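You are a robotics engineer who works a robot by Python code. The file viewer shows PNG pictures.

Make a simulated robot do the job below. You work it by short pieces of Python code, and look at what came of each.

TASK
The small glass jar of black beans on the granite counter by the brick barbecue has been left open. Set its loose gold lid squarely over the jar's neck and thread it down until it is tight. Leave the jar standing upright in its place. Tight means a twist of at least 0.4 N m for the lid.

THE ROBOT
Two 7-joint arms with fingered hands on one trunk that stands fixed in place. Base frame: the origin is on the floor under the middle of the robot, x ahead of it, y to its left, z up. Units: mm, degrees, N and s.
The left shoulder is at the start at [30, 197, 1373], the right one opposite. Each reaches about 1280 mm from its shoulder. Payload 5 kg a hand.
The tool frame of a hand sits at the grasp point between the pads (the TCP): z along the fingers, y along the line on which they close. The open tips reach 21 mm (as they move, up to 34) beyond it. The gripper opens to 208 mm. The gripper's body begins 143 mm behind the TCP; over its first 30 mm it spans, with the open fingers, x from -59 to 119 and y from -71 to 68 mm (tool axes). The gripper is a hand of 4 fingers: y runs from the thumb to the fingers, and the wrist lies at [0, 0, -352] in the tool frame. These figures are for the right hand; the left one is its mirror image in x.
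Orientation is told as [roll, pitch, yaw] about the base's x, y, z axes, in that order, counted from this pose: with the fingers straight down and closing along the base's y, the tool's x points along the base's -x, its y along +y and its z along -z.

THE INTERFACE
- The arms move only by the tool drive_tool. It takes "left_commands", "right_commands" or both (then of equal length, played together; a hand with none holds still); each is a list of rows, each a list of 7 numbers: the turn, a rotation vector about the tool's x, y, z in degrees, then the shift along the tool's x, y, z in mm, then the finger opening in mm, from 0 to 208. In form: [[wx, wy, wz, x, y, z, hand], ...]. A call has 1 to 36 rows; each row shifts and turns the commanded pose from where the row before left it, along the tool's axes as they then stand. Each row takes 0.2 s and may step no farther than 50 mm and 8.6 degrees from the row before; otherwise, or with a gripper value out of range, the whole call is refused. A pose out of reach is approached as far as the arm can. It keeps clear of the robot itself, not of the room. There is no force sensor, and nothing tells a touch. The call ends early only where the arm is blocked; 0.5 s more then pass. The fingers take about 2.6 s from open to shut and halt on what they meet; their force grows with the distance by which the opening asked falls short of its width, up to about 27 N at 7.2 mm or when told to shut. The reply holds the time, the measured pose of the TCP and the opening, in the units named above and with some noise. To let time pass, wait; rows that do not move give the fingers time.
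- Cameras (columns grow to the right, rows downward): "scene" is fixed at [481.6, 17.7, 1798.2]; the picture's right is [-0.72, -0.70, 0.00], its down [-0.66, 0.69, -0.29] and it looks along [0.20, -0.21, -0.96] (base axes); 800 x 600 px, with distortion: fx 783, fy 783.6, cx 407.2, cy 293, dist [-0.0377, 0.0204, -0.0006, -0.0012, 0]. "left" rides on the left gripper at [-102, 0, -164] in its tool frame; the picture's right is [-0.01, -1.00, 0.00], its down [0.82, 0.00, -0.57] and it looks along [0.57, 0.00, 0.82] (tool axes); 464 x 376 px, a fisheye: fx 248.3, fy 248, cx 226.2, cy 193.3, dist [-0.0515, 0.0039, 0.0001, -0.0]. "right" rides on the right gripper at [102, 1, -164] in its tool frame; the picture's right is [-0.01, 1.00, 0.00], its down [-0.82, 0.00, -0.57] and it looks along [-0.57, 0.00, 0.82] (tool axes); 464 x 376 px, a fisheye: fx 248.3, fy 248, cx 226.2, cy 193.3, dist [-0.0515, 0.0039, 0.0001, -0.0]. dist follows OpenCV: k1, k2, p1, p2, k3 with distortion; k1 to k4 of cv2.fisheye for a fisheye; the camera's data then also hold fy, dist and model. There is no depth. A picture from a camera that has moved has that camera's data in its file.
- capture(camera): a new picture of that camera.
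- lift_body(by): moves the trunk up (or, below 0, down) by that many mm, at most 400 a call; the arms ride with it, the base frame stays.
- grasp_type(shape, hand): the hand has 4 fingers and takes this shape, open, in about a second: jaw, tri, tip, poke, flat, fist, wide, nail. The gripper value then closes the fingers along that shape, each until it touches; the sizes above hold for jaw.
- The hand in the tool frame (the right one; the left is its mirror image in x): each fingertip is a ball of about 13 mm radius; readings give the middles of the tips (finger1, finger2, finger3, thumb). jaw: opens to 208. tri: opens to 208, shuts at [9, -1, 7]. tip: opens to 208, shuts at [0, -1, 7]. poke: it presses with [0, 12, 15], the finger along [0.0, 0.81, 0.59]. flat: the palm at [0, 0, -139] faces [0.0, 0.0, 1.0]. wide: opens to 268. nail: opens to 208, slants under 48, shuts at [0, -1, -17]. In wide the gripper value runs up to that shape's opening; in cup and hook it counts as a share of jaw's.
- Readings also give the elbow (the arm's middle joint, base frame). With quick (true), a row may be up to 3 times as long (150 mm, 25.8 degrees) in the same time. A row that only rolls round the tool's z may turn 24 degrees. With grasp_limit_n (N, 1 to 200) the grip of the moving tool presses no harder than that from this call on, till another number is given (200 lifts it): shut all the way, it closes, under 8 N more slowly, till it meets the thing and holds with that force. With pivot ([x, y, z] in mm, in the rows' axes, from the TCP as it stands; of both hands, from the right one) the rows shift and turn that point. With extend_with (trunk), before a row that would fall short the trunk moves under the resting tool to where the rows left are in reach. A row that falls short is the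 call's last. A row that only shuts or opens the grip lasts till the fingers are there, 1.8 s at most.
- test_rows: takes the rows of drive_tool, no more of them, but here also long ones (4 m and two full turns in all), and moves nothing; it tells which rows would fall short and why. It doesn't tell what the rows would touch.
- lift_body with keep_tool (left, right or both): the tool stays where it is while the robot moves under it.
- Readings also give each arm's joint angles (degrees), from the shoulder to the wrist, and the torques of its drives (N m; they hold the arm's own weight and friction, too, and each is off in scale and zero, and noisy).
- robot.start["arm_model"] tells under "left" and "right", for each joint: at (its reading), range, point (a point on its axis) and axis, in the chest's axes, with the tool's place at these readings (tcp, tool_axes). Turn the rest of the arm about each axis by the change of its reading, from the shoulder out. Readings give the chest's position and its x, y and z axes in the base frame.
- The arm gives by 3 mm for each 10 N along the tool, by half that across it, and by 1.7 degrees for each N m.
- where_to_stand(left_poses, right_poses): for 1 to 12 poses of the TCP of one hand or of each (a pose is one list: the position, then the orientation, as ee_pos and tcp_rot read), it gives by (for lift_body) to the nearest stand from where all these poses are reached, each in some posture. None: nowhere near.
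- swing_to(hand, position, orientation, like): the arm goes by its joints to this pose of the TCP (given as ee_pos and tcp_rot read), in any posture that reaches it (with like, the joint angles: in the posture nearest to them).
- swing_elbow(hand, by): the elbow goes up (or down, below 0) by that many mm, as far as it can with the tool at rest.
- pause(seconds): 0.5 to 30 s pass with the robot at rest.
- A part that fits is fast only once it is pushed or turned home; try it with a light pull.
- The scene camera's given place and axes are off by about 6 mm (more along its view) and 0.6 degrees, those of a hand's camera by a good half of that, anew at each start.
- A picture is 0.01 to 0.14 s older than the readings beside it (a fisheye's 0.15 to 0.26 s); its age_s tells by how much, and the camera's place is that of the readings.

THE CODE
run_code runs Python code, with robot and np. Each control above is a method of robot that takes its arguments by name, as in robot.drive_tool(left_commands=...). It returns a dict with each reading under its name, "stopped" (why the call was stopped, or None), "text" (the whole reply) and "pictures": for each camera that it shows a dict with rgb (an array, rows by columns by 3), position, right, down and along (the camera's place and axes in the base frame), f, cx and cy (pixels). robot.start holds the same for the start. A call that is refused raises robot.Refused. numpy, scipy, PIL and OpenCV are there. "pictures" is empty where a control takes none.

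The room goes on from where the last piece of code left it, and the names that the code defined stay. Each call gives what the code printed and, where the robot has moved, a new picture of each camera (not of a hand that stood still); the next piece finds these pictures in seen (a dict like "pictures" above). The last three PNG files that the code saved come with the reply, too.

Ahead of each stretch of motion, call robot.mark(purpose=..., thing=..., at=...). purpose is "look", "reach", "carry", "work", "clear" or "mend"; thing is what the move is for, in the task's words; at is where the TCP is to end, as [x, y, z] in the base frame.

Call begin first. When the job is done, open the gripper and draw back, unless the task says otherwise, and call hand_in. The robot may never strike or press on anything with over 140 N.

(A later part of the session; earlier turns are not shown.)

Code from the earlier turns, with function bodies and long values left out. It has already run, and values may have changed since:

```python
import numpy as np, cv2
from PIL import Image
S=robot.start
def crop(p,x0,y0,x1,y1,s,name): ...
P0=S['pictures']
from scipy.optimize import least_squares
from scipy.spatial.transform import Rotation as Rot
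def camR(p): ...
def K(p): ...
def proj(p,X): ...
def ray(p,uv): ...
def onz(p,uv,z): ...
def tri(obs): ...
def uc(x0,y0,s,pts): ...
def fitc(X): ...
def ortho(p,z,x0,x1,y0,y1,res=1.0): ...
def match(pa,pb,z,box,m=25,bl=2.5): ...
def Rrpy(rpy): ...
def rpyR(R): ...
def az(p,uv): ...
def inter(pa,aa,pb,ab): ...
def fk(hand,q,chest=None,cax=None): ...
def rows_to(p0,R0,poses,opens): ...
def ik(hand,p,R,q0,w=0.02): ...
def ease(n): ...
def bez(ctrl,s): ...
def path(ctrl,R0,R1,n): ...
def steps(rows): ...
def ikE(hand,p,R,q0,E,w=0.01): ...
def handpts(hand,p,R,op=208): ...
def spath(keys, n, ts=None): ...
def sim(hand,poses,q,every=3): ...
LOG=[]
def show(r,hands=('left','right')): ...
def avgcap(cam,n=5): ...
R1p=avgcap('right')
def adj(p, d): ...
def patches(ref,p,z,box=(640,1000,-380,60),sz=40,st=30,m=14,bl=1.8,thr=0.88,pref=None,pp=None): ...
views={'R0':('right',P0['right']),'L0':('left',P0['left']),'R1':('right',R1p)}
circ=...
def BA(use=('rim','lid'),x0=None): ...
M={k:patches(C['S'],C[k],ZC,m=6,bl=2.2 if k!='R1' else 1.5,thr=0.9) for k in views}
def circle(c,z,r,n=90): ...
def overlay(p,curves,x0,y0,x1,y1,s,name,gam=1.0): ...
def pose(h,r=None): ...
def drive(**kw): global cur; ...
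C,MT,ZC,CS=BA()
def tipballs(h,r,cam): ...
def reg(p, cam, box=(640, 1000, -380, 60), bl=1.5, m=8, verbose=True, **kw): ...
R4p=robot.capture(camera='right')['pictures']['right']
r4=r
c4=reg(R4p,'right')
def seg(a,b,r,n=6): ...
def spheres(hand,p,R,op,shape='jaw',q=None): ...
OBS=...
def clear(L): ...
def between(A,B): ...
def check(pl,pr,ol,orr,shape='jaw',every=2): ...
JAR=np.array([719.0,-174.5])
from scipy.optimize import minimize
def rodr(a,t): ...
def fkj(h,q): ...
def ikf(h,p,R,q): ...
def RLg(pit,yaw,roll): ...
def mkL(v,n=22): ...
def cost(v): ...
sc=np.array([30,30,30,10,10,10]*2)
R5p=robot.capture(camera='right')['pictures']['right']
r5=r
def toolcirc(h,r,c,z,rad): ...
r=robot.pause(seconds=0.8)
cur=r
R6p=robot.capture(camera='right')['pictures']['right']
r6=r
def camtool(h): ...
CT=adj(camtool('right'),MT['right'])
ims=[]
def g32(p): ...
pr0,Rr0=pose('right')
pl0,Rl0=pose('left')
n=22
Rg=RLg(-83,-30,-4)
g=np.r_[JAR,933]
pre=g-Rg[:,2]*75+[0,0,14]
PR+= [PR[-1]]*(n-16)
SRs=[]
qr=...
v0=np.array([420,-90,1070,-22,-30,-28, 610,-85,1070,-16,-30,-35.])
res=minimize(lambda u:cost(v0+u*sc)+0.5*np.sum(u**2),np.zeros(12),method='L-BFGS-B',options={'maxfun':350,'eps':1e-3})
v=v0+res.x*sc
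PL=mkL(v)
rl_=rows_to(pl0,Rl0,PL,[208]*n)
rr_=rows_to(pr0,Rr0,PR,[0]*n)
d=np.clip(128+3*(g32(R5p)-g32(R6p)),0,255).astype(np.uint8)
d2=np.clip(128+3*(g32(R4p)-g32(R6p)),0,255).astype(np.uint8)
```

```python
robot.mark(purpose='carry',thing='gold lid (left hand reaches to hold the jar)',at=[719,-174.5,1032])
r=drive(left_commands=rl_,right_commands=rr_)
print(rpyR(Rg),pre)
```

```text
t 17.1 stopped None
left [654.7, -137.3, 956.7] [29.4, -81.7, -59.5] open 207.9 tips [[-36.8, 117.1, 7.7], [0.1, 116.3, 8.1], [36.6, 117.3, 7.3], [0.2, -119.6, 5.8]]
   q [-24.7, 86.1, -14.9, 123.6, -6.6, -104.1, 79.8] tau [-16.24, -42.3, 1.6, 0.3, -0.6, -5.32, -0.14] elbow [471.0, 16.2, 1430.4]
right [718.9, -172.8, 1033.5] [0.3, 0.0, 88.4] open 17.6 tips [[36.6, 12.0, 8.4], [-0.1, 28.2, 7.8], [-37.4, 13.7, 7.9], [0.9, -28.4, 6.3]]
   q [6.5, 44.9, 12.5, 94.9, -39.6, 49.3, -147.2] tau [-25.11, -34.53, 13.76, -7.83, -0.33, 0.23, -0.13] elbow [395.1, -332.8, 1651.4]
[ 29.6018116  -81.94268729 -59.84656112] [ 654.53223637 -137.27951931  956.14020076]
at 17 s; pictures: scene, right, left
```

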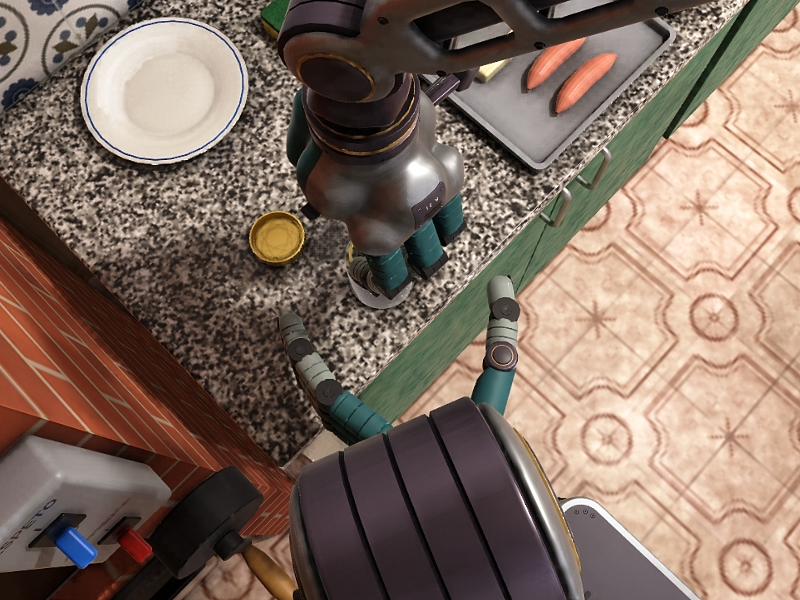

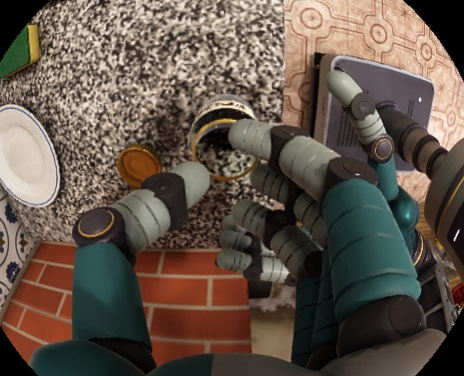

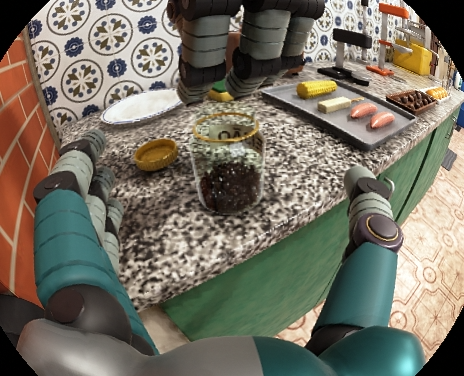

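```python
r7=cur
S7=robot.capture(camera='scene')['pictures']['scene']; R7p=robot.capture(camera='right')['pictures']['right']; L7p=robot.capture(camera='left')['pictures']['left']
print(np.abs(g32(S7)-g32(seen['scene']))[200:280,240:320].mean())
def scn(p): 
    q=dict(C['S']); q['rgb']=p['rgb']; return q
j=CS['rim']
overlay(scn(S7),[circle(j,j[2],j[3]),circle(j,ZC+4,38)],235,195,425,320,6,'a.png',0.8)
cR7=reg(R7p,'right')
overlay(cR7,[circle(j,j[2],j[3]),circle(j,ZC+4,38)],105,85,275,200,7,'b.png',0.7)
cL7=reg(L7p,'left',box=(640,900,-380,40),bl=2.2,thr=0.85)
overlay(cL7,[circle(j,j[2],j[3]),circle(j,ZC+4,38)],120,90,280,225,7,'c.png',0.7)
```

```text
4.898281
reg right 69 [ 0.09 -0.73 -0.62  0.01  0.    0.07] rms 0.14 pos [ 716.8 -278.8 1194.3]
reg left 34 [-0.33 -0.65 -3.12 -0.12  0.05  0.04] rms 0.3 pos [ 518.9  -65.9 1084.5]
at 18 s; pictures: a.png, b.png, c.png
```

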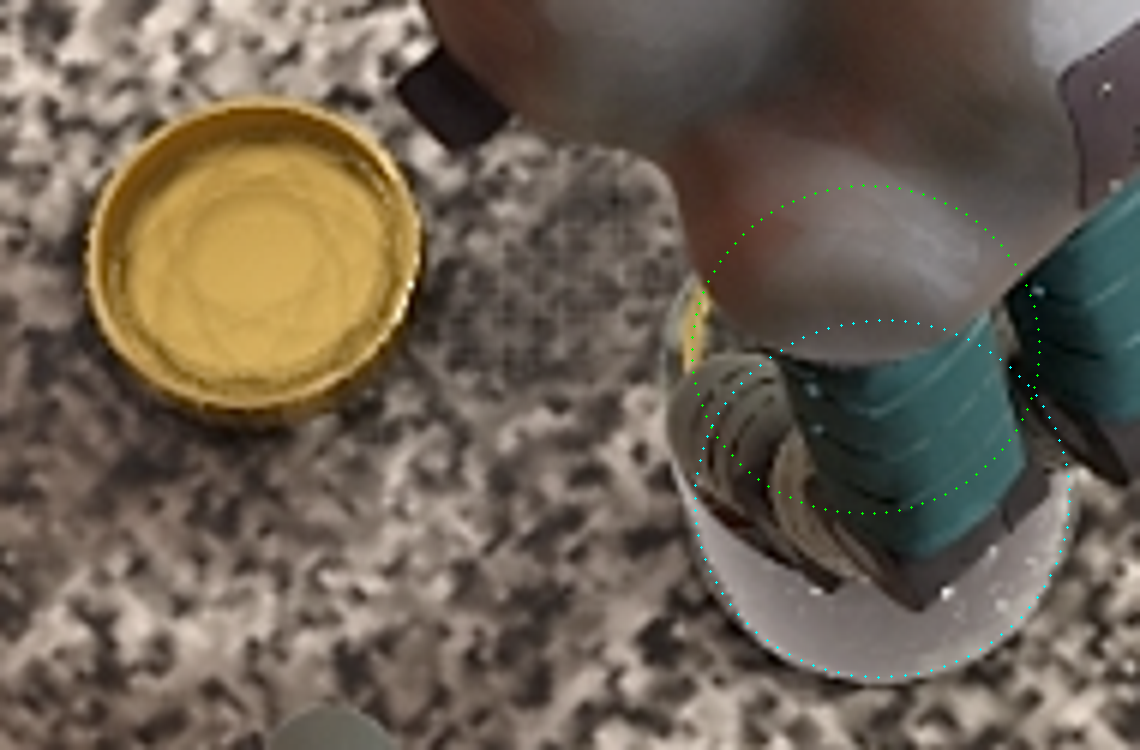

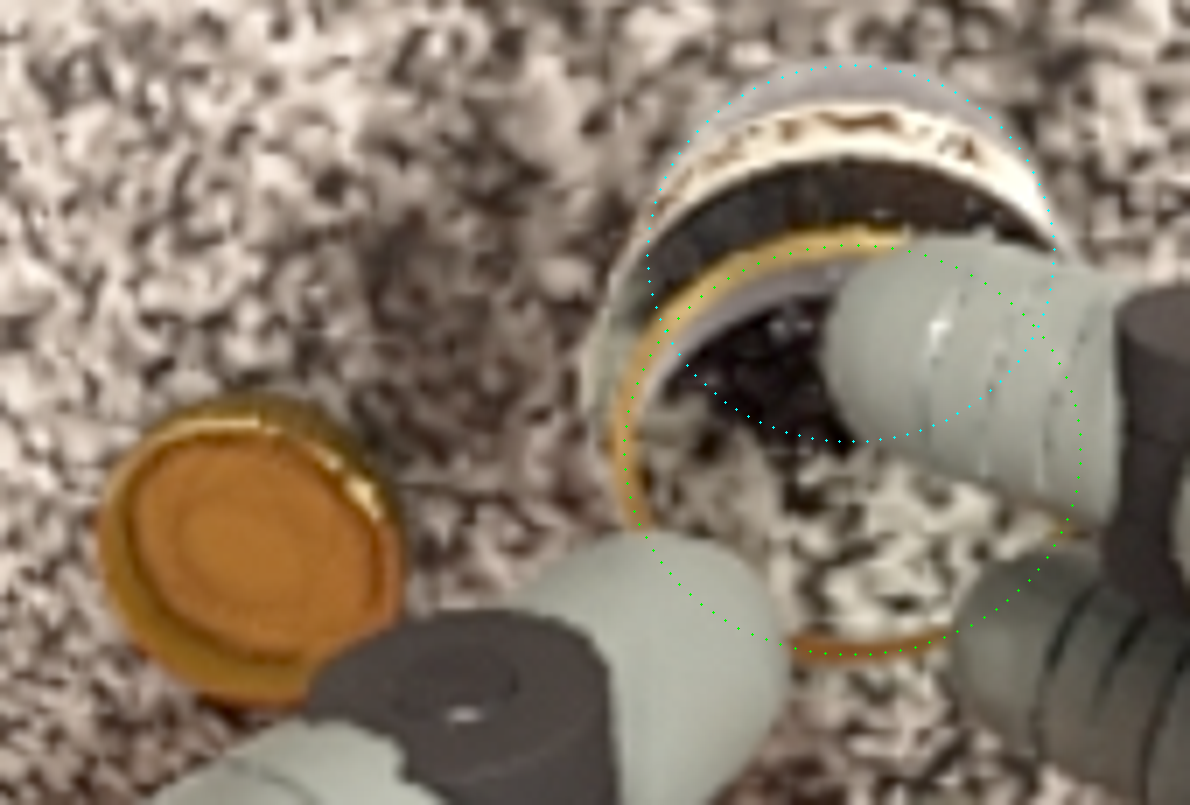

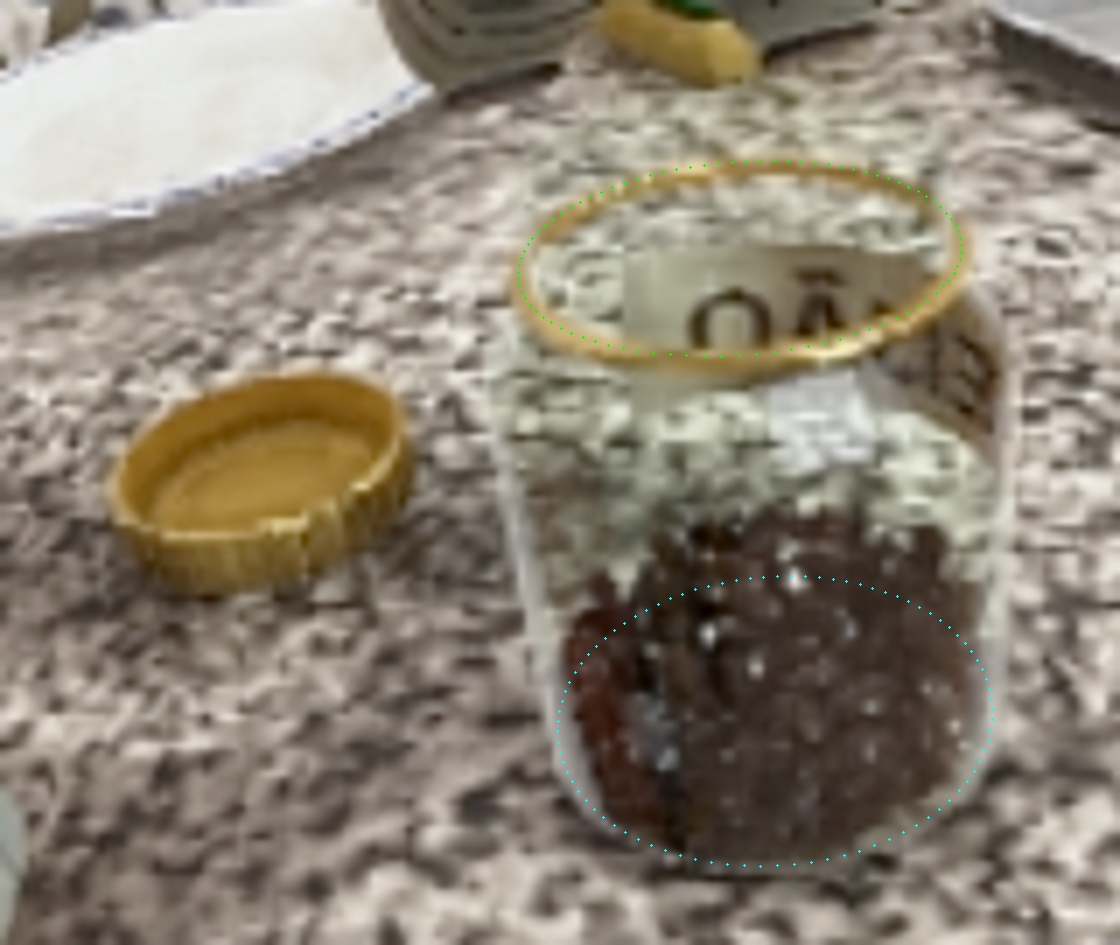

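```python
views['R4']=('right',R4p); views['R6']=('right',R6p); views['R7']=('right',R7p); views['L7']=('left',L7p); views.pop('R2',None)
M['R4']=patches(C['S'],c4,ZC,m=5,bl=1.5,thr=0.9); M['R6']=patches(C['S'],adj(R6p,MT['right']),ZC,m=5,bl=1.5,thr=0.9); M['R7']=patches(C['S'],cR7,ZC,m=5,bl=1.5,thr=0.9); M['L7']=patches(C['S'],cL7,ZC,box=(640,900,-380,40),m=5,bl=2.2,thr=0.87)
circ['rim']+=[('R7',uc(105,85,7,[(880,240),(790,245),(710,280),(650,340),(624,420),(630,500),(810,648),(870,653),(930,642)])),('L7',uc(120,90,7,[(522,275),(545,228),(620,187),(720,167),(820,165),(910,188),(962,240),(945,298),(880,338),(790,360),(690,362),(600,350),(540,320)]))]
C,MT,ZC,CS=BA(); j=CS['rim']
cR7=reg(R7p,'right'); cL7=reg(L7p,'left',box=(640,900,-380,40),bl=2.2,thr=0.85)
ls=uc(235,195,6,[(262,97),(340,115),(400,172),(424,250),(400,335),(335,393),(245,412),(160,390),(103,325),(88,255),(112,180),(175,122)])
lr=uc(105,85,7,[(98,535),(115,600),(160,660),(220,698),(280,708),(404,580),(392,510),(345,455),(280,422),(215,415),(150,442),(112,485)])
lL=uc(120,90,7,[(108,495),(125,450),(190,402),(270,375),(345,373),(400,400),(410,440),(370,490),(290,527),(200,540),(130,528)])
def fitcirc(obs,x0):
    f=lambda c: np.concatenate([np.linalg.norm(onz(p,u,c[2])[:,:2]-c[:2],axis=1)-c[3] for p,u in obs])
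    s=least_squares(f,x0,loss='soft_l1'); print('circle',s.x.round(1),'rms',np.sqrt(np.mean(s.fun**2)).round(2)); return s.x
l2=fitcirc([(C['S'],ls),(cR7,lr),(cL7,lL)],[830,-120,895,34])
overlay(cL7,[circle(l2,l2[2],l2[3]),circle(l2,ZC,l2[3])],125,130,190,185,14,'a.png',0.7)
def greenmap(p,x0,y0,x1,y1,s):
    a=p['rgb'].astype(np.float32); a=cv2.GaussianBlur(a,(0,0),0.7); gm=(a[...,1]-a[...,0])/(a.sum(2)+60)
    q=dict(p); q['rgb']=np.repeat(np.clip(150+gm*3500,0,255).astype(np.uint8)[...,None],3,2); return q
overlay(greenmap(cL7,0,0,0,0,0),[circle(j,j[2]+12,30.5,40),circle(j,j[2],j[3],40)],180,85,275,160,12,'b.png')
overlay(cL7,[circle(j,j[2]+12,30.5,40)],180,85,275,160,12,'c.png')
```

```text
scene [-2.06 -8.12  8.19 -0.26 -0.27 -0.07] 
right [-0.27 -3.35 -0.12 -0.46 -0.07 -0.25] [0.82 0.98 1.05 0.08 0.1  0.11] 
left [-2.73 -0.97 -5.14  0.02  0.08  0.11] [1.03 0.87 1.1  0.11 0.1  0.12] 
z 880.1 1.3 rim [ 719.9 -174.5  972.5   32.4] [0.7 0.9 1.1 0.1] lid [770.2 -20.5 894.   33.9] [0.9 1.  1.4 0.2] rms 0.35
[[ 0.1  -0.2   0.62 -0.05 -0.04 -0.07]
 [-0.11 -0.01  0.36  0.04 -0.01  0.01]
 [-0.03  0.33  0.56 -0.06  0.11  0.02]
 [-0.59 -0.35  0.46  0.03 -0.03 -0.07]
 [ 0.14  0.39 -1.08 -0.06 -0.06 -0.  ]
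 [ 0.31 -0.45 -0.77  0.07  0.01  0.07]
 [-0.13 -0.08 -0.61 -0.04  0.02  0.02]]
reg right 69 [ 0.19 -0.56 -0.83  0.05  0.03  0.08] rms 0.11 pos [ 717.4 -279.  1193.9]
reg left 34 [-0.06  0.16 -0.52  0.    0.02  0.03] rms 0.16 pos [ 519.4  -66.  1084.8]
circle [ 845.2 -120.   894.7   34.3] rms 0.55
at 18 s; pictures: a.png, b.png, c.png
```

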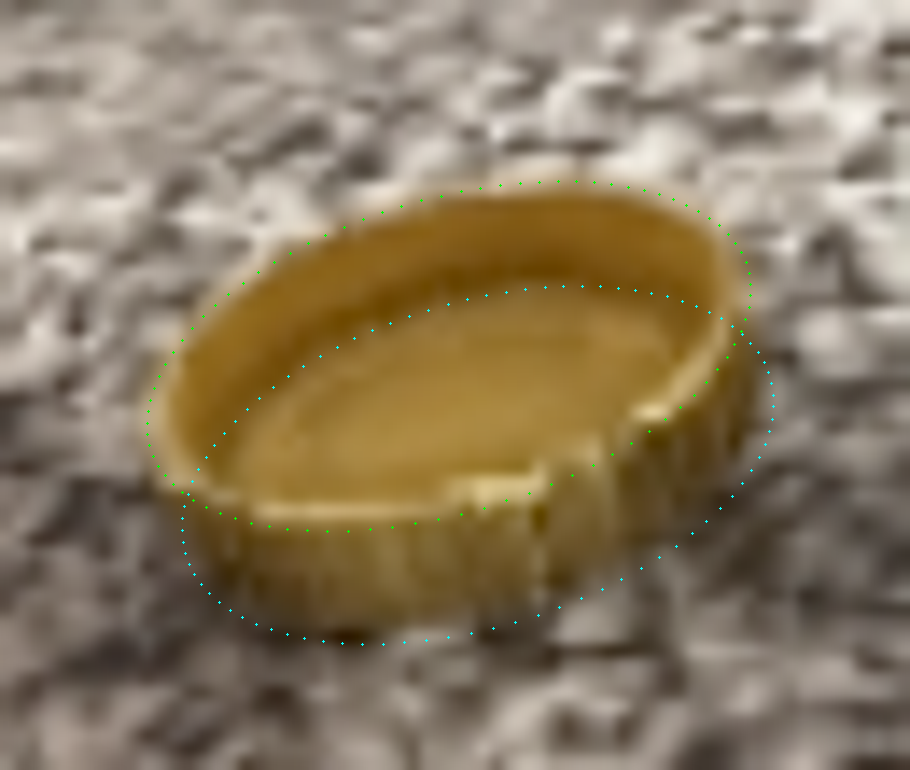

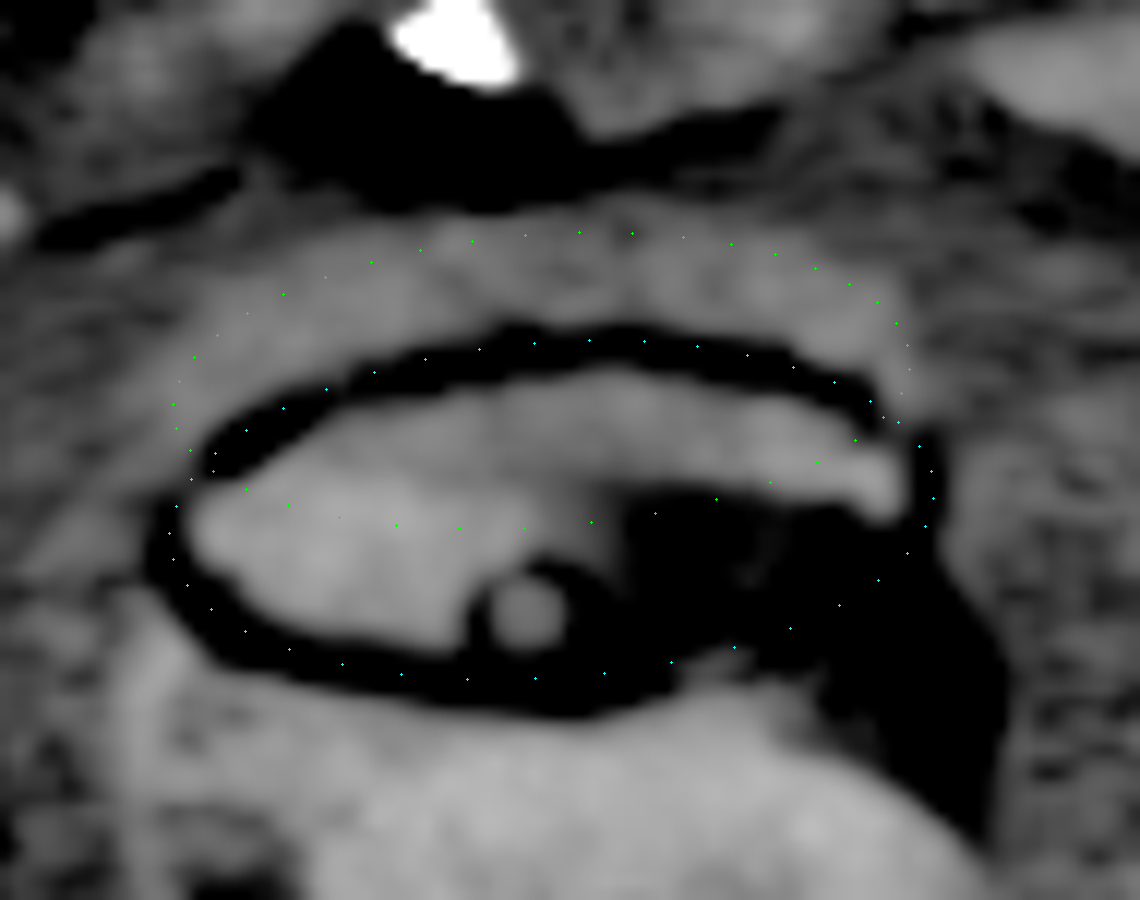

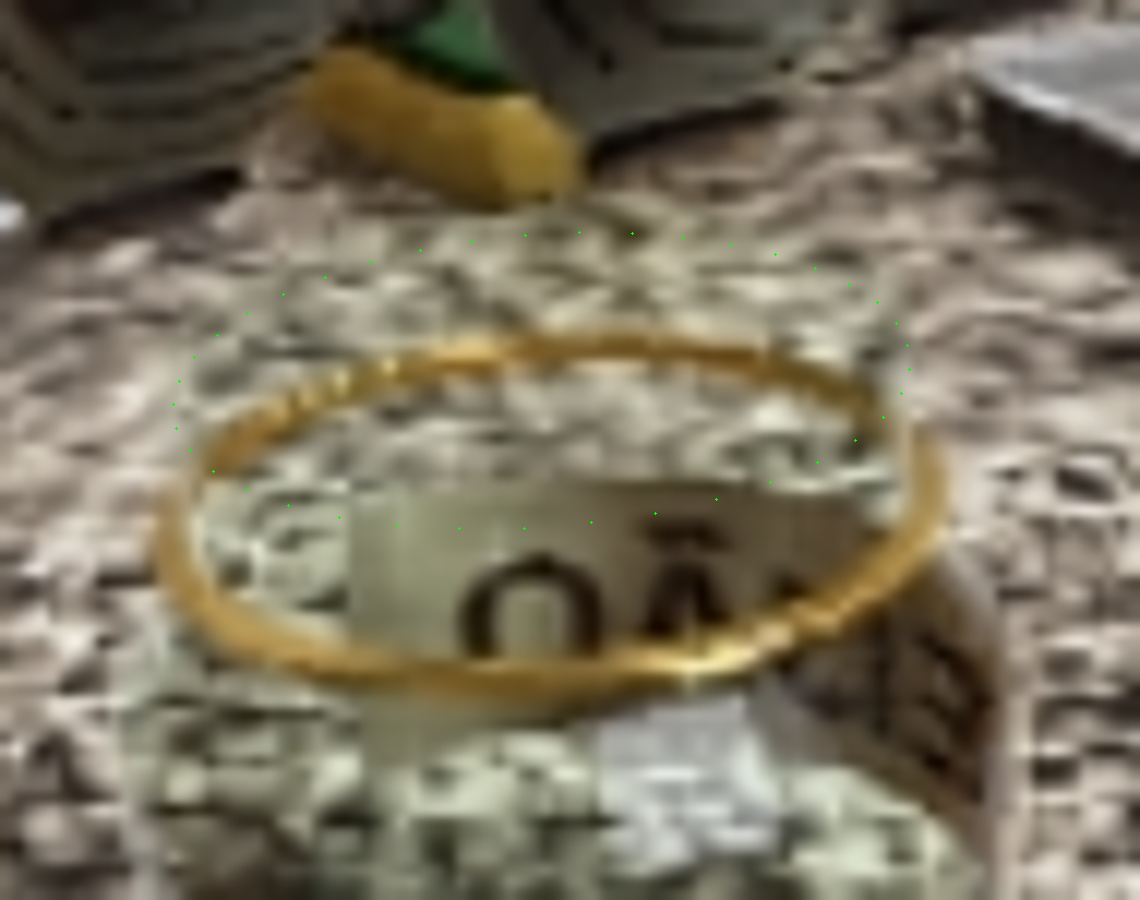

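```python
JAR=j[:2].copy(); LID=l2[:2].copy(); NECK=987.5
def clear(L):
    out={}
    for k,(a,b) in OBS.items():
        d=np.linalg.norm(np.maximum(0,np.maximum(np.array(a)-L[:,:3],L[:,:3]-np.array(b))),axis=1)-L[:,3]; out[k]=d.min()
    rr_=np.maximum(0,np.linalg.norm(L[:,:2]-JAR,axis=1)-38); zz=np.maximum(0,L[:,2]-989); out['jar']=(np.hypot(rr_,zz)-L[:,3]).min()
    return out
def check(pl,pr,ol,orr,shape='tip',every=2,q0=None,thr=45):
    ql,qr=(np.array(cur['left_joint angles']),np.array(cur['right_joint angles'])) if q0 is None else q0
    for i,((a,A),(b,B)) in enumerate(zip(pl,pr)):
        ql,ptl=ikf('left',a,A,ql); qr,ptr=ikf('right',b,B,qr)
        SL=spheres('left',a,A,ol[i],shape,ql); SR=spheres('right',b,B,orr[i],'jaw',qr); cl=clear(SL); cr=clear(SR)
        if i%every==every-1 or i==len(pl)-1:
            print(i,'L',a.round(),ql.round().astype(int),'elb',ptl[3].round(),{k:int(v) for k,v in cl.items() if v<thr},'| R',b.round(),int(qr[6]),{k:int(v) for k,v in cr.items() if v<thr},'btw',int(between(SL,SR)))
    return ql,qr
pr0,Rr0=pose('right'); pl0,Rl0=pose('left')
n=16; s=ease(n); psi=88.4+(-120-88.4)*np.clip(s*1.08,0,1)
PR=list(zip(bez([pr0,pr0+[50,25,30],np.r_[LID+[0,0],1075],np.r_[LID,945]],s),[Rrpy([0,0,a]) for a in psi]))
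oR=np.clip(np.arange(1,n+1)*12.,0,98)
qq=check([(pl0,Rl0)]*n,PR,[208]*n,oR)
M1=rows_to(pr0,Rr0,PR,oR); print(steps(M1))
print('--- lift + left in')
RH=Rrpy([0,-90,-30]); ZH=1030.; gH=np.r_[LID,ZH]-RH[:,2]*6
n=10; PR2=path([np.r_[LID,902],np.r_[LID,ZH+16]],PR[-1][1],PR[-1][1],7); PR2+=[PR2[-1]]*3
PL2=path([pl0,pl0+[10,25,75],gH-RH[:,2]*90+[0,0,5],gH],Rl0,RH,n)
qq=check(PL2,PR2,np.linspace(208,110,n),[66]*n,q0=qq,every=1)
print('--- flip')
n=20; s=ease(n); gJ=np.r_[JAR,1045]-RH[:,2]*6
rl=180*np.clip((s-0.15)/0.75,0,1)
PL3=list(zip(bez([gH,gH-RH[:,2]*110+[0,0,5],gH-RH[:,2]*130+[0,0,80],gJ+[0,0,70],gJ],s),[RH@Rot.from_rotvec([0,0,a],degrees=True).as_matrix() for a in rl]))
p1=np.r_[LID,ZH+16+70]
PR3=list(zip(bez([p1,p1+[20,-10,120],p1+[20,-20,170],np.r_[JAR+[60,20],1260],np.r_[JAR,1140]],s),[Rrpy([0,0,a]) for a in -120+220*s]))
qq=check(PL3,PR3,[66]*n,[100]*n,q0=qq,every=1)
print('--- hold')
RF=RH@Rot.from_rotvec([0,0,180],degrees=True).as_matrix()
RHold=Rrpy([0,-84,-30])@Rot.from_rotvec([0,0,180-4],degrees=True).as_matrix(); print(RHold[:,1].round(2))
PL4=[(np.r_[JAR,988]-RH[:,2]*6,RF),(np.r_[JAR,936]-RHold[:,2]*6,RHold)]
check(PL4,[PR3[-1],(np.r_[JAR,992],Rrpy([0,0,100]))],[66,76],[100,66],q0=qq,every=1)
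print(robot.test_rows(left_commands=rows_to(pl0,Rl0,PL2+PL3+PL4,[100]*32))['text'])
```

```text
1 L [ 655. -137.  957.] [ -25   86  -15  123   -7 -103   80] elb [ 470.   15. 1428.] {'counter': 33, 'crankhub': 41} | R [ 730. -167. 1040.] -133 {'jar': 27} btw 77
3 L [ 655. -137.  957.] [ -25   86  -15  123   -7 -103   80] elb [ 470.   15. 1428.] {'counter': 33, 'crankhub': 41} | R [ 749. -159. 1048.] -111 {'jar': 35} btw 74
5 L [ 655. -137.  957.] [ -25   86  -15  123   -7 -103   80] elb [ 470.   15. 1428.] {'counter': 33, 'crankhub': 41} | R [ 774. -148. 1053.] -83 {} btw 74
7 L [ 655. -137.  957.] [ -25   86  -15  123   -7 -103   80] elb [ 470.   15. 1428.] {'counter': 33, 'crankhub': 41} | R [ 801. -137. 1049.] -52 {'jar': 41} btw 54
9 L [ 655. -137.  957.] [ -25   86  -15  123   -7 -103   80] elb [ 470.   15. 1428.] {'counter': 33, 'crankhub': 41} | R [ 823. -128. 1033.] -20 {'jar': 22} btw 96
11 L [ 655. -137.  957.] [ -25   86  -15  123   -7 -103   80] elb [ 470.   15. 1428.] {'counter': 33, 'crankhub': 41} | R [ 838. -123. 1004.] 7 {'jar': 24} btw 67
13 L [ 655. -137.  957.] [ -25   86  -15  123   -7 -103   80] elb [ 470.   15. 1428.] {'counter': 33, 'crankhub': 41} | R [ 844. -120.  971.] 29 {} btw 41
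15 L [ 655. -137.  957.] [ -25   86  -15  123   -7 -103   80] elb [ 470.   15. 1428.] {'counter': 33, 'crankhub': 41} | R [ 845. -120.  945.] 29 {'counter': 40} btw 29
(np.float64(18.6), np.float64(17.4))
--- lift + left in
0 L [ 657. -133.  968.] [ -25   85  -15  124   -7 -103   80] elb [ 471.   19. 1437.] {'counter': 44, 'crankhub': 37} | R [ 845. -120.  914.] 29 {'counter': 9} btw 15
1 L [ 664. -126.  984.] [ -24   83  -16  125   -8 -103   81] elb [ 471.   25. 1451.] {'crankhub': 30} | R [ 845. -120.  935.] 29 {'counter': 29} btw 21
2 L [ 676. -118. 1000.] [ -24   81  -17  125   -9 -103   82] elb [ 472.   34. 1465.] {'bbq': 42, 'crankhub': 23} | R [ 845. -120.  960.] 29 {} btw 31
3 L [ 696. -108. 1014.] [ -23   80  -18  124  -11 -101   84] elb [ 473.   45. 1477.] {'bbq': 33, 'crankhub': 25, 'jar': 24} | R [ 845. -120.  988.] 29 {} btw 38
4 L [ 722. -101. 1023.] [-23  78 -20 122 -13 -99  85] elb [ 475.   56. 1485.] {'bbq': 26, 'crankhub': 30, 'jar': 14} | R [ 845. -120. 1013.] 30 {} btw 40
5 L [ 751.  -97. 1029.] [-22  78 -20 119 -14 -97  87] elb [ 477.   64. 1488.] {'bbq': 22, 'crankhub': 32, 'jar': 20} | R [ 845. -120. 1034.] 30 {} btw 39
6 L [ 781.  -98. 1031.] [-21  78 -21 115 -15 -94  88] elb [ 479.   70. 1486.] {'bbq': 24, 'crankhub': 33, 'jar': 22} | R [ 845. -120. 1046.] 30 {} btw 40
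7 L [ 807. -103. 1031.] [-21  78 -21 111 -15 -92  90] elb [ 481.   72. 1481.] {'bbq': 29, 'crankhub': 24, 'jar': 20} | R [ 845. -120. 1046.] 30 {} btw 44
8 L [ 827. -111. 1031.] [-20  79 -20 108 -15 -90  90] elb [ 482.   72. 1475.] {'bbq': 37, 'crankhub': 19, 'jar': 19} | R [ 845. -120. 1046.] 30 {} btw 38
9 L [ 840. -117. 1030.] [-20  79 -20 105 -15 -89  91] elb [ 482.   71. 1470.] {'bbq': 44, 'crankhub': 18, 'jar': 19} | R [ 845. -120. 1046.] 30 {} btw 24
--- flip
0 L [ 832. -112. 1031.] [-20  79 -20 107 -15 -90  91] elb [ 483.   72. 1472.] {'bbq': 39, 'crankhub': 18, 'jar': 19} | R [ 847. -121. 1126.] 26 {} btw 66
1 L [ 821. -106. 1032.] [-20  79 -20 109 -15 -91  90] elb [ 482.   74. 1475.] {'bbq': 33, 'crankhub': 19, 'jar': 21} | R [ 849. -122. 1140.] 20 {} btw 77
2 L [ 809.  -99. 1035.] [-20  78 -21 111 -15 -93  90] elb [ 482.   76. 1478.] {'bbq': 26, 'crankhub': 20, 'jar': 24} | R [ 851. -124. 1157.] 12 {} btw 85
3 L [ 796.  -93. 1039.] [-20  78 -21 113 -16 -95  90] elb [ 482.   78. 1483.] {'bbq': 20, 'crankhub': 22, 'jar': 31} | R [ 853. -126. 1174.] 3 {} btw 95
4 L [ 783.  -87. 1045.] [-23  78 -24 115 -14 -97  83] elb [ 475.   59. 1488.] {'bbq': 11, 'crankhub': 21, 'jar': 30} | R [ 854. -128. 1192.] -6 {} btw 116
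5 L [ 771.  -83. 1052.] [-27  79 -27 117 -11 -99  73] elb [ 464.   30. 1492.] {'bbq': 9, 'crankhub': 20, 'jar': 28} | R [ 854. -130. 1208.] -17 {} btw 94
6 L [ 760.  -82. 1061.] [ -31   80  -31  120   -8 -101   63] elb [ 449.   -3. 1493.] {'bbq': 18, 'crankhub': 31, 'jar': 28} | R [ 853. -133. 1223.] -30 {} btw 67
7 L [ 750.  -83. 1069.] [ -36   82  -34  121   -4 -102   53] elb [ 431.  -39. 1492.] {'bbq': 41, 'crankhub': 43, 'jar': 31} | R [ 849. -136. 1234.] -42 {} btw 46
8 L [ 742.  -88. 1077.] [ -41   84  -38  123    0 -103   43] elb [ 408.  -76. 1488.] {'jar': 35} | R [ 842. -139. 1243.] -56 {} btw 38
9 L [ 735.  -96. 1083.] [ -46   87  -41  124    5 -103   32] elb [ 381. -113. 1480.] {'jar': 41} | R [ 834. -142. 1247.] -69 {} btw 14
10 L [ 729. -106. 1088.] [ -52   90  -44  125   10 -101   22] elb [ 349. -149. 1467.] {} | R [ 823. -146. 1248.] -82 {} btw 3
11 L [ 725. -118. 1091.] [-57  93 -46 125  14 -99  12] elb [ 316. -181. 1449.] {} | R [ 810. -149. 1244.] -95 {} btw -10
12 L [ 722. -130. 1090.] [-62  97 -48 125  18 -97   2] elb [ 281. -209. 1427.] {} | R [ 796. -153. 1236.] -107 {} btw -17
13 L [ 719. -142. 1087.] [-66 101 -50 124  22 -94  -8] elb [ 247. -230. 1402.] {} | R [ 782. -157. 1225.] -118 {} btw -27
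14 L [ 717. -152. 1082.] [-70 105 -51 124  25 -91 -18] elb [ 216. -246. 1375.] {} | R [ 768. -161. 1211.] -129 {} btw -31
15 L [ 716. -160. 1075.] [-73 109 -52 123  28 -88 -27] elb [ 189. -256. 1347.] {} | R [ 755. -164. 1196.] -139 {} btw -32
16 L [ 715. -166. 1067.] [-76 112 -53 122  31 -85 -33] elb [ 170. -260. 1325.] {} | R [ 743. -167. 1179.] -147 {} btw -33
17 L [ 715. -170. 1059.] [-76 112 -52 121  31 -85 -34] elb [ 170. -260. 1320.] {} | R [ 733. -170. 1164.] -155 {} btw -31
18 L [ 715. -171. 1051.] [-75 113 -52 120  32 -85 -34] elb [ 170. -259. 1316.] {} | R [ 725. -173. 1150.] -160 {} btw -28
19 L [ 715. -172. 1045.] [-75 113 -51 120  32 -85 -35] elb [ 171. -258. 1312.] {'jar': 39} | R [ 720. -175. 1140.] -164 {} btw -25
--- hold
[-0.49 -0.87  0.07]
0 L [ 715. -172.  988.] [-73 118 -49 114  36 -85 -37] elb [ 181. -248. 1272.] {'counter': 41, 'jar': -7} | R [ 720. -175. 1140.] -164 {} btw 0
1 L [ 715. -172.  937.] [-71 118 -48 112  31 -82 -35] elb [ 192. -243. 1269.] {'counter': 13, 'jar': -2} | R [ 720. -175.  992.] -161 {'jar': -7} btw 2
every row is in reach
left fingertips at the last pose, as now bent (base frame): [[658.0, -278.0, 909.0], [663.0, -277.0, 946.0], [667.0, -277.0, 982.0], [778.0, -71.0, 929.0]]
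at 18 s; pictures: scene, right
```

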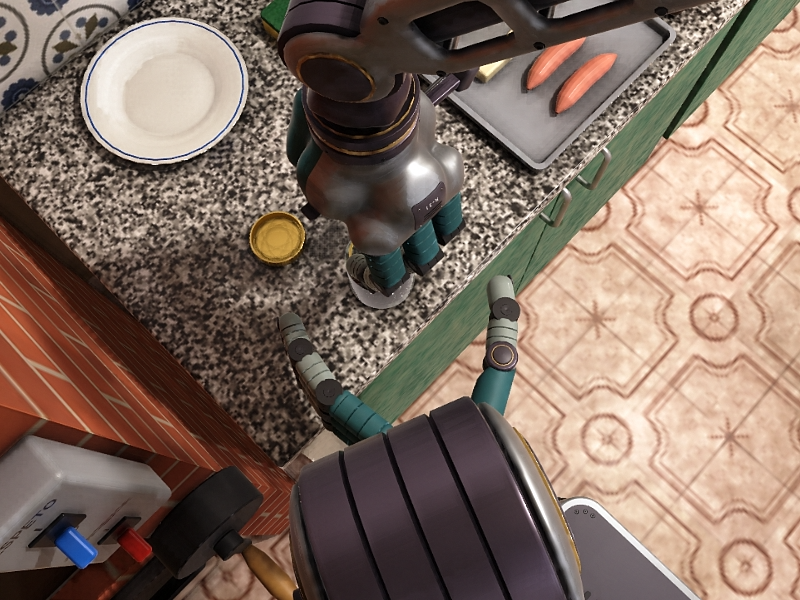

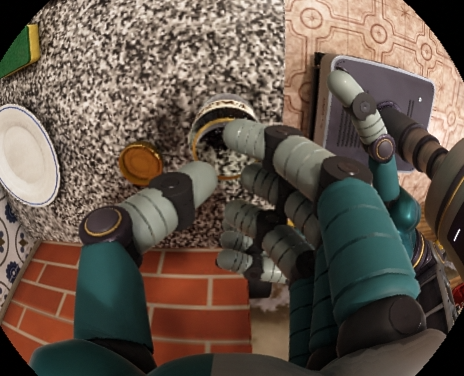

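```python
robot.mark(purpose='mend',thing='gold lid (fell upside down): pick it up again',at=[845,-120,902])
r=robot.grasp_type(shape='tip',hand='left'); cur=r; LOG.append(r); show(r)
pr0,Rr0=pose('right'); pl0,Rl0=pose('left')
RH=Rrpy([0,-90,-30]); ZH=1035.
n=18; s=ease(n); psi=88.4+(-120-88.4)*np.clip(s*1.06,0,1)
PR=list(zip(bez([pr0,pr0+[50,25,30],np.r_[LID+[0,0],1085],np.r_[LID,942]],s),[Rrpy([0,0,a]) for a in psi]))
oR=np.clip(np.arange(1,n+1)*12.,0,96)
wait=np.array([660,-112,ZH])
PL=[(pl0,Rl0)]*5+path([pl0,pl0+[-5,5,50],wait],Rl0,RH,n-5); oL=np.r_[[208]*5,np.linspace(202,130,n-5)]
qq=check(PL,PR,oL,oR)
check([PL[-1]],[(np.r_[LID,902],PR[-1][1])],[130],[90],q0=qq)
M1=rows_to(pr0,Rr0,PR,oR); M1L=rows_to(pl0,Rl0,PL,oL); print(steps(M1),steps(M1L),robot.test_rows(left_commands=M1L,right_commands=M1)['text'])
```

```text
t 18.6 stopped None
left [654.7, -137.4, 956.9] [29.5, -81.7, -59.5] open 208.0 tips [[-36.7, 160.5, -16.5], [0.1, 116.3, 8.1], [36.6, 160.7, -16.2], [0.2, -119.6, 5.8]]
   q [-24.7, 86.1, -14.8, 123.6, -6.6, -104.2, 79.7] tau [-15.18, -42.0, 0.53, 0.55, -0.6, -5.06, -0.05] elbow [471.0, 16.2, 1430.4]
right [719.1, -172.9, 1033.1] [0.3, 0.0, 88.4] open 0.1 tips [[37.2, 2.7, 5.3], [-0.2, 12.5, 7.0], [-37.2, 3.0, 4.5], [0.1, -11.6, 4.2]]
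   q [6.5, 44.9, 12.5, 94.9, -39.6, 49.3, -147.2] tau [-23.7, -34.68, 13.41, -9.85, 0.03, 0.25, -0.12] elbow [395.1, -332.8, 1651.4]
1 L [ 655. -137.  957.] [ -25   86  -15  123   -7 -103   80] elb [ 471.   15. 1428.] {'counter': 33, 'crankhub': 41} | R [ 729. -168. 1038.] -135 {'jar': 26} btw 78
3 L [ 655. -137.  957.] [ -25   86  -15  123   -7 -103   80] elb [ 471.   15. 1428.] {'counter': 33, 'crankhub': 41} | R [ 745. -161. 1046.] -117 {'jar': 34} btw 72
5 L [ 654. -137.  961.] [ -25   86  -15  123   -7 -104   80] elb [ 471.   16. 1430.] {'counter': 37, 'crankhub': 41} | R [ 766. -152. 1053.] -94 {'jar': 42} btw 70
7 L [ 653. -135.  973.] [ -25   85  -15  124   -7 -105   80] elb [ 471.   18. 1436.] {'crankhub': 39} | R [ 789. -142. 1055.] -67 {} btw 51
9 L [ 653. -132.  989.] [ -24   84  -15  125   -8 -106   81] elb [ 471.   22. 1444.] {'crankhub': 37} | R [ 812. -133. 1047.] -40 {'jar': 37} btw 70
11 L [ 654. -127. 1005.] [ -24   83  -15  126   -9 -108   82] elb [ 472.   27. 1451.] {'crankhub': 32} | R [ 829. -126. 1028.] -13 {'jar': 20} btw 86
13 L [ 656. -121. 1019.] [ -24   82  -16  127  -10 -109   82] elb [ 473.   33. 1457.] {'crankhub': 27} | R [ 840. -122.  999.] 10 {'jar': 28} btw 52
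15 L [ 658. -116. 1029.] [ -23   82  -16  127  -10 -110   83] elb [ 474.   38. 1460.] {'bbq': 42, 'crankhub': 22} | R [ 844. -120.  966.] 28 {} btw 32
17 L [ 660. -112. 1035.] [ -23   82  -16  127  -11 -111   83] elb [ 475.   41. 1462.] {'bbq': 39, 'crankhub': 19} | R [ 845. -120.  942.] 29 {'counter': 37} btw 33
0 L [ 660. -112. 1035.] [ -23   82  -16  127  -11 -111   83] elb [ 475.   41. 1462.] {'bbq': 39, 'crankhub': 19} | R [ 845. -120.  902.] 29 {'counter': -3} btw 24
(np.float64(16.2), np.float64(16.6)) (np.float64(0.8), np.float64(8.6)) every row is in reach
left fingertips at the last pose, as now bent (base frame): [[726.0, 37.0, 1073.0], [725.0, -15.0, 1036.0], [726.0, 36.0, 999.0], [604.0, -219.0, 1036.0]]
right fingertips at the last pose, as now bent (base frame): [[866.0, -91.0, 936.0], [856.0, -127.0, 933.0], [829.0, -155.0, 936.0], [836.0, -116.0, 937.0]]
at 19 s; pictures: scene, right
```

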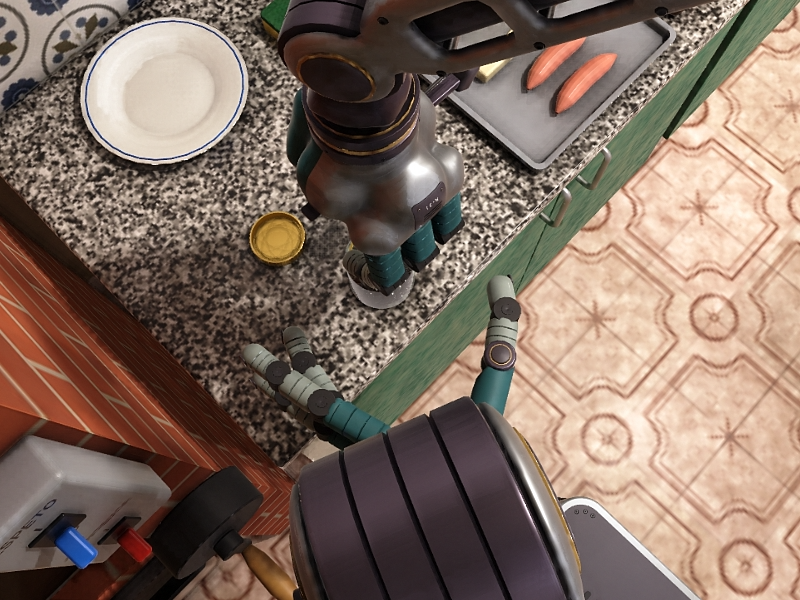

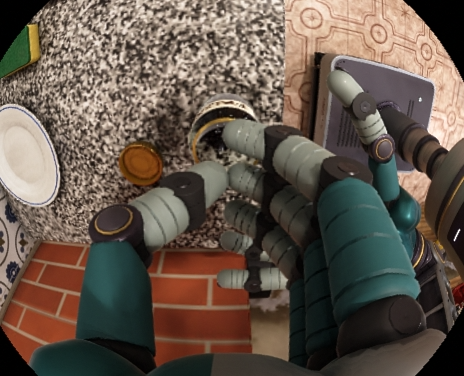

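```python
wait=np.array([645,-110,1028.])
PL=[(pl0,Rl0)]*5+path([pl0,pl0+[-5,5,45],wait],Rl0,Rrpy([0,-83,-30]),n-5)
qq=check(PL,PR,oL,oR,every=3)
check([PL[-1]],[(np.r_[LID,902],PR[-1][1])],[130],[90],q0=qq)
M1L=rows_to(pl0,Rl0,PL,oL); t=robot.test_rows(left_commands=M1L,right_commands=M1)['text']; print(t.split('\n')[0])
if t.startswith('every'):
    r=drive(left_commands=M1L,right_commands=M1); r8=r
    R8p=robot.capture(camera='right')['pictures']['right']; L8p=robot.capture(camera='left')['pictures']['left']
    c8=reg(R8p,'right')
    overlay(c8,[circle(l2,l2[2],l2[3]),circle(l2,ZC,l2[3]),tipballs('right',r,c8)],130,100,340,240,6,'a.png',0.7)
```

```text
2 L [ 655. -137.  957.] [ -25   86  -15  123   -7 -103   80] elb [ 471.   15. 1428.] {'counter': 33, 'crankhub': 41} | R [ 736. -165. 1042.] -127 {'jar': 30} btw 74
5 L [ 654. -137.  960.] [ -25   86  -15  123   -7 -103   80] elb [ 470.   16. 1431.] {'counter': 36, 'crankhub': 41} | R [ 766. -152. 1053.] -94 {'jar': 42} btw 70
8 L [ 652. -134.  979.] [ -25   84  -15  125   -7 -103   81] elb [ 470.   21. 1449.] {'crankhub': 38} | R [ 801. -137. 1052.] -53 {'jar': 44} btw 53
11 L [ 649. -127. 1001.] [ -25   81  -15  128   -8 -104   82] elb [ 469.   29. 1470.] {'crankhub': 31} | R [ 829. -126. 1028.] -13 {'jar': 20} btw 82
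14 L [ 647. -117. 1019.] [ -25   79  -16  131   -9 -104   83] elb [ 468.   38. 1487.] {'bbq': 44, 'crankhub': 22} | R [ 843. -121.  982.] 20 {'jar': 40} btw 40
17 L [ 645. -110. 1028.] [ -24   78  -16  132  -10 -104   83] elb [ 468.   44. 1496.] {'bbq': 38, 'crankhub': 15} | R [ 845. -120.  942.] 29 {'counter': 37} btw 24
0 L [ 645. -110. 1028.] [ -24   78  -16  132  -10 -104   83] elb [ 468.   44. 1496.] {'bbq': 38, 'crankhub': 15} | R [ 845. -120.  902.] 29 {'counter': -3} btw 20
every row is in reach
Traceback (most recent call last):
  File "code30", line 8, in <module>
    r=drive(left_commands=M1L,right_commands=M1); r8=r
  File "code13", line 8, in drive
    r=robot.drive_tool(**kw); LOG.append(r); cur=r
Refused: row 3 steps farther than a row can; nothing moved
at 19 s; pictures: scene
```

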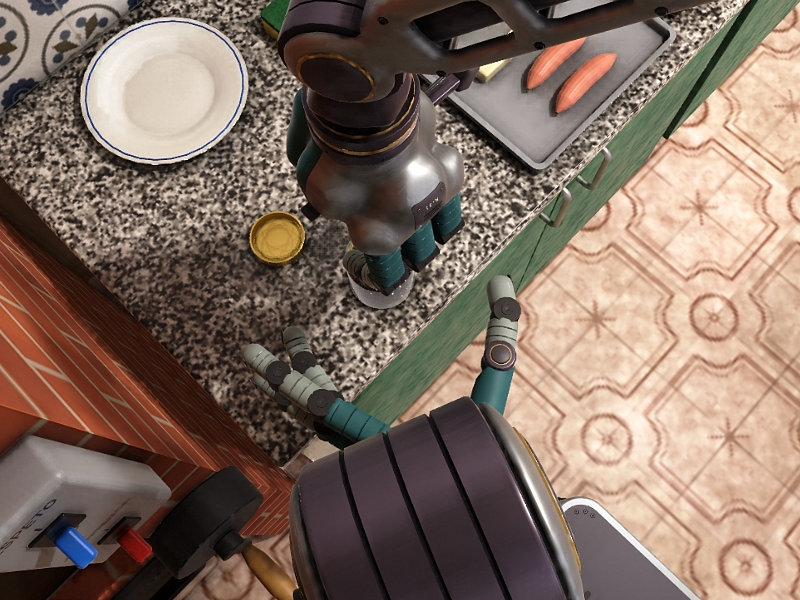

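```python
def trap(n,a=2.5):
    w=np.minimum(1,np.minimum(np.arange(1,n+1),np.arange(n,0,-1))/a); return np.cumsum(w)/w.sum()
n=28; s=np.clip(trap(n,4),0,1); psi=88.4+(-120-88.4)*np.r_[trap(n-1,2.2),1]
PR=list(zip(bez([pr0,pr0+[50,25,30],np.r_[LID+[0,0],1090],np.r_[LID,942]],s),[Rrpy([0,0,a]) for a in psi]))
oR=np.clip(np.arange(1,n+1)*10.,0,96)
wait=np.array([655,-116,1028.])
PL=[(pl0,Rl0)]*12+path([pl0,pl0+[-3,3,45],wait],Rl0,Rrpy([0,-86,-30]),n-12); oL=np.r_[[208]*12,np.linspace(203,130,n-12)]
qq=check(PL,PR,oL,oR,every=3)
A=spheres('left',*PL[-1],130,'tip',qq[0]); B=spheres('right',*PR[-1],96,'jaw',qq[1]); D=np.linalg.norm(A[:,None,:3]-B[None,:,:3],axis=2)-A[:,None,3]-B[None,:,3]
i,k=np.unravel_index(D.argmin(),D.shape); print(A[i].round(),B[k].round(),fkj('right',qq[1])[2][3].round(),between(A[:-20],B[:-20]))
M1=rows_to(pr0,Rr0,PR,oR); M1L=rows_to(pl0,Rl0,PL,oL); print(steps(M1),steps(M1L),robot.test_rows(left_commands=M1L,right_commands=M1)['text'].split('\n')[0])
```

```text
2 L [ 655. -137.  957.] [ -25   86  -15  123   -7 -103   80] elb [ 471.   15. 1428.] {'counter': 33, 'crankhub': 41} | R [ 728. -168. 1038.] -130 {'jar': 26} btw 76
5 L [ 655. -137.  957.] [ -25   86  -15  123   -7 -103   80] elb [ 471.   15. 1428.] {'counter': 33, 'crankhub': 41} | R [ 748. -159. 1048.] -110 {'jar': 35} btw 70
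8 L [ 655. -137.  957.] [ -25   86  -15  123   -7 -103   80] elb [ 471.   15. 1428.] {'counter': 33, 'crankhub': 41} | R [ 768. -150. 1055.] -90 {} btw 66
11 L [ 655. -137.  957.] [ -25   86  -15  123   -7 -103   80] elb [ 471.   15. 1428.] {'counter': 33, 'crankhub': 41} | R [ 788. -142. 1057.] -69 {} btw 56
14 L [ 654. -136.  968.] [ -25   85  -15  124   -7 -104   80] elb [ 470.   17. 1436.] {'counter': 43, 'crankhub': 40} | R [ 807. -135. 1052.] -48 {'jar': 43} btw 58
17 L [ 653. -134.  985.] [ -25   84  -15  125   -7 -104   81] elb [ 470.   22. 1449.] {'crankhub': 38} | R [ 823. -128. 1039.] -28 {'jar': 29} btw 90
20 L [ 653. -129. 1003.] [ -25   82  -15  127   -8 -105   82] elb [ 470.   28. 1462.] {'crankhub': 33} | R [ 835. -124. 1016.] -7 {'jar': 17} btw 76
23 L [ 654. -122. 1017.] [ -24   81  -15  128   -9 -106   82] elb [ 471.   35. 1472.] {'crankhub': 28} | R [ 843. -121.  981.] 13 {'jar': 32} btw 44
26 L [ 655. -117. 1026.] [ -24   80  -16  129  -10 -106   83] elb [ 471.   40. 1478.] {'bbq': 43, 'crankhub': 23} | R [ 845. -120.  946.] 29 {'counter': 41} btw 27
27 L [ 655. -116. 1028.] [ -24   80  -16  129  -10 -106   83] elb [ 471.   41. 1479.] {'bbq': 42, 'crankhub': 22} | R [ 845. -120.  942.] 29 {'counter': 37} btw 26
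[ 471.   41. 1479.   75.] [ 475. -126. 1539.   75.] [ 475. -126. 1539.] 39.77594344550765
(np.float64(8.1), np.float64(14.6)) (np.float64(0.4), np.float64(6.3)) every row is in reach
at 19 s; pictures: scene
```

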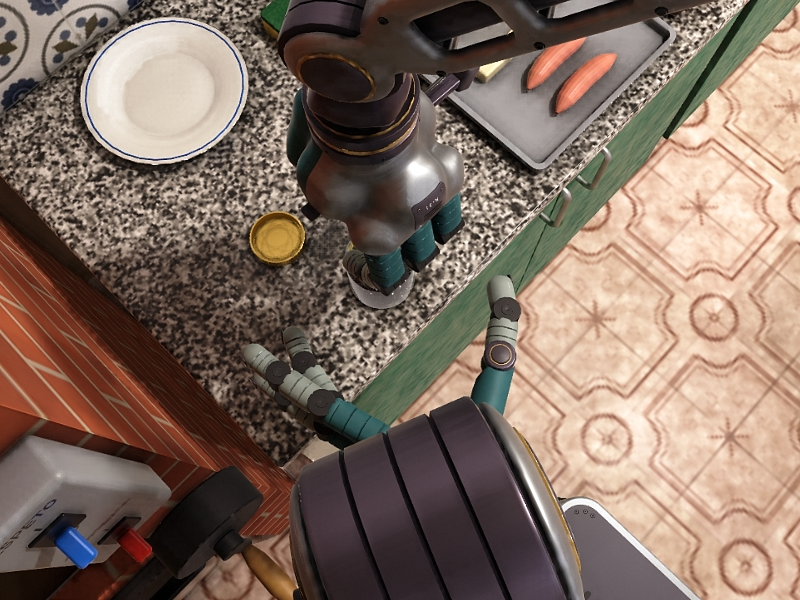

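```python
r=drive(left_commands=M1L,right_commands=M1); r8=r
R8p=robot.capture(camera='right')['pictures']['right']; L8p=robot.capture(camera='left')['pictures']['left']
c8=reg(R8p,'right')
overlay(c8,[circle(l2,l2[2],l2[3]),circle(l2,ZC,l2[3]),tipballs('right',r,c8)],130,100,340,240,6,'a.png',0.7)
```

```text
t 24.9 stopped None
left [654.5, -115.0, 1029.3] [-0.6, -86.2, -30.0] open 129.1 tips [[-37.3, 157.1, -13.0], [0.1, 75.1, 7.3], [37.0, 162.3, -18.9], [-0.4, -82.4, 5.6]]
   q [-24.2, 79.4, -16.1, 130.0, -10.3, -107.5, 83.2] tau [-15.16, -41.93, 1.45, 1.21, -0.77, -5.29, -0.17] elbow [473.2, 37.7, 1477.6]
right [845.5, -121.9, 940.7] [0.0, 0.0, -120.1] open 95.1 tips [[37.2, 61.2, 8.8], [-0.8, 61.0, 8.9], [-37.0, 60.4, 7.9], [-0.6, -63.2, 6.4]]
   q [-18.4, 68.7, -29.5, 66.2, 9.5, 50.5, 30.1] tau [-29.1, -41.49, -0.93, -12.3, -0.01, -0.19, -0.26] elbow [473.2, -124.2, 1545.1]
reg right 54 [ 0.11  0.25 -0.95 -0.02 -0.11  0.09] rms 0.22 pos [ 899.8  -30.8 1102.2]
at 25 s; pictures: scene, right, left, a.png
```

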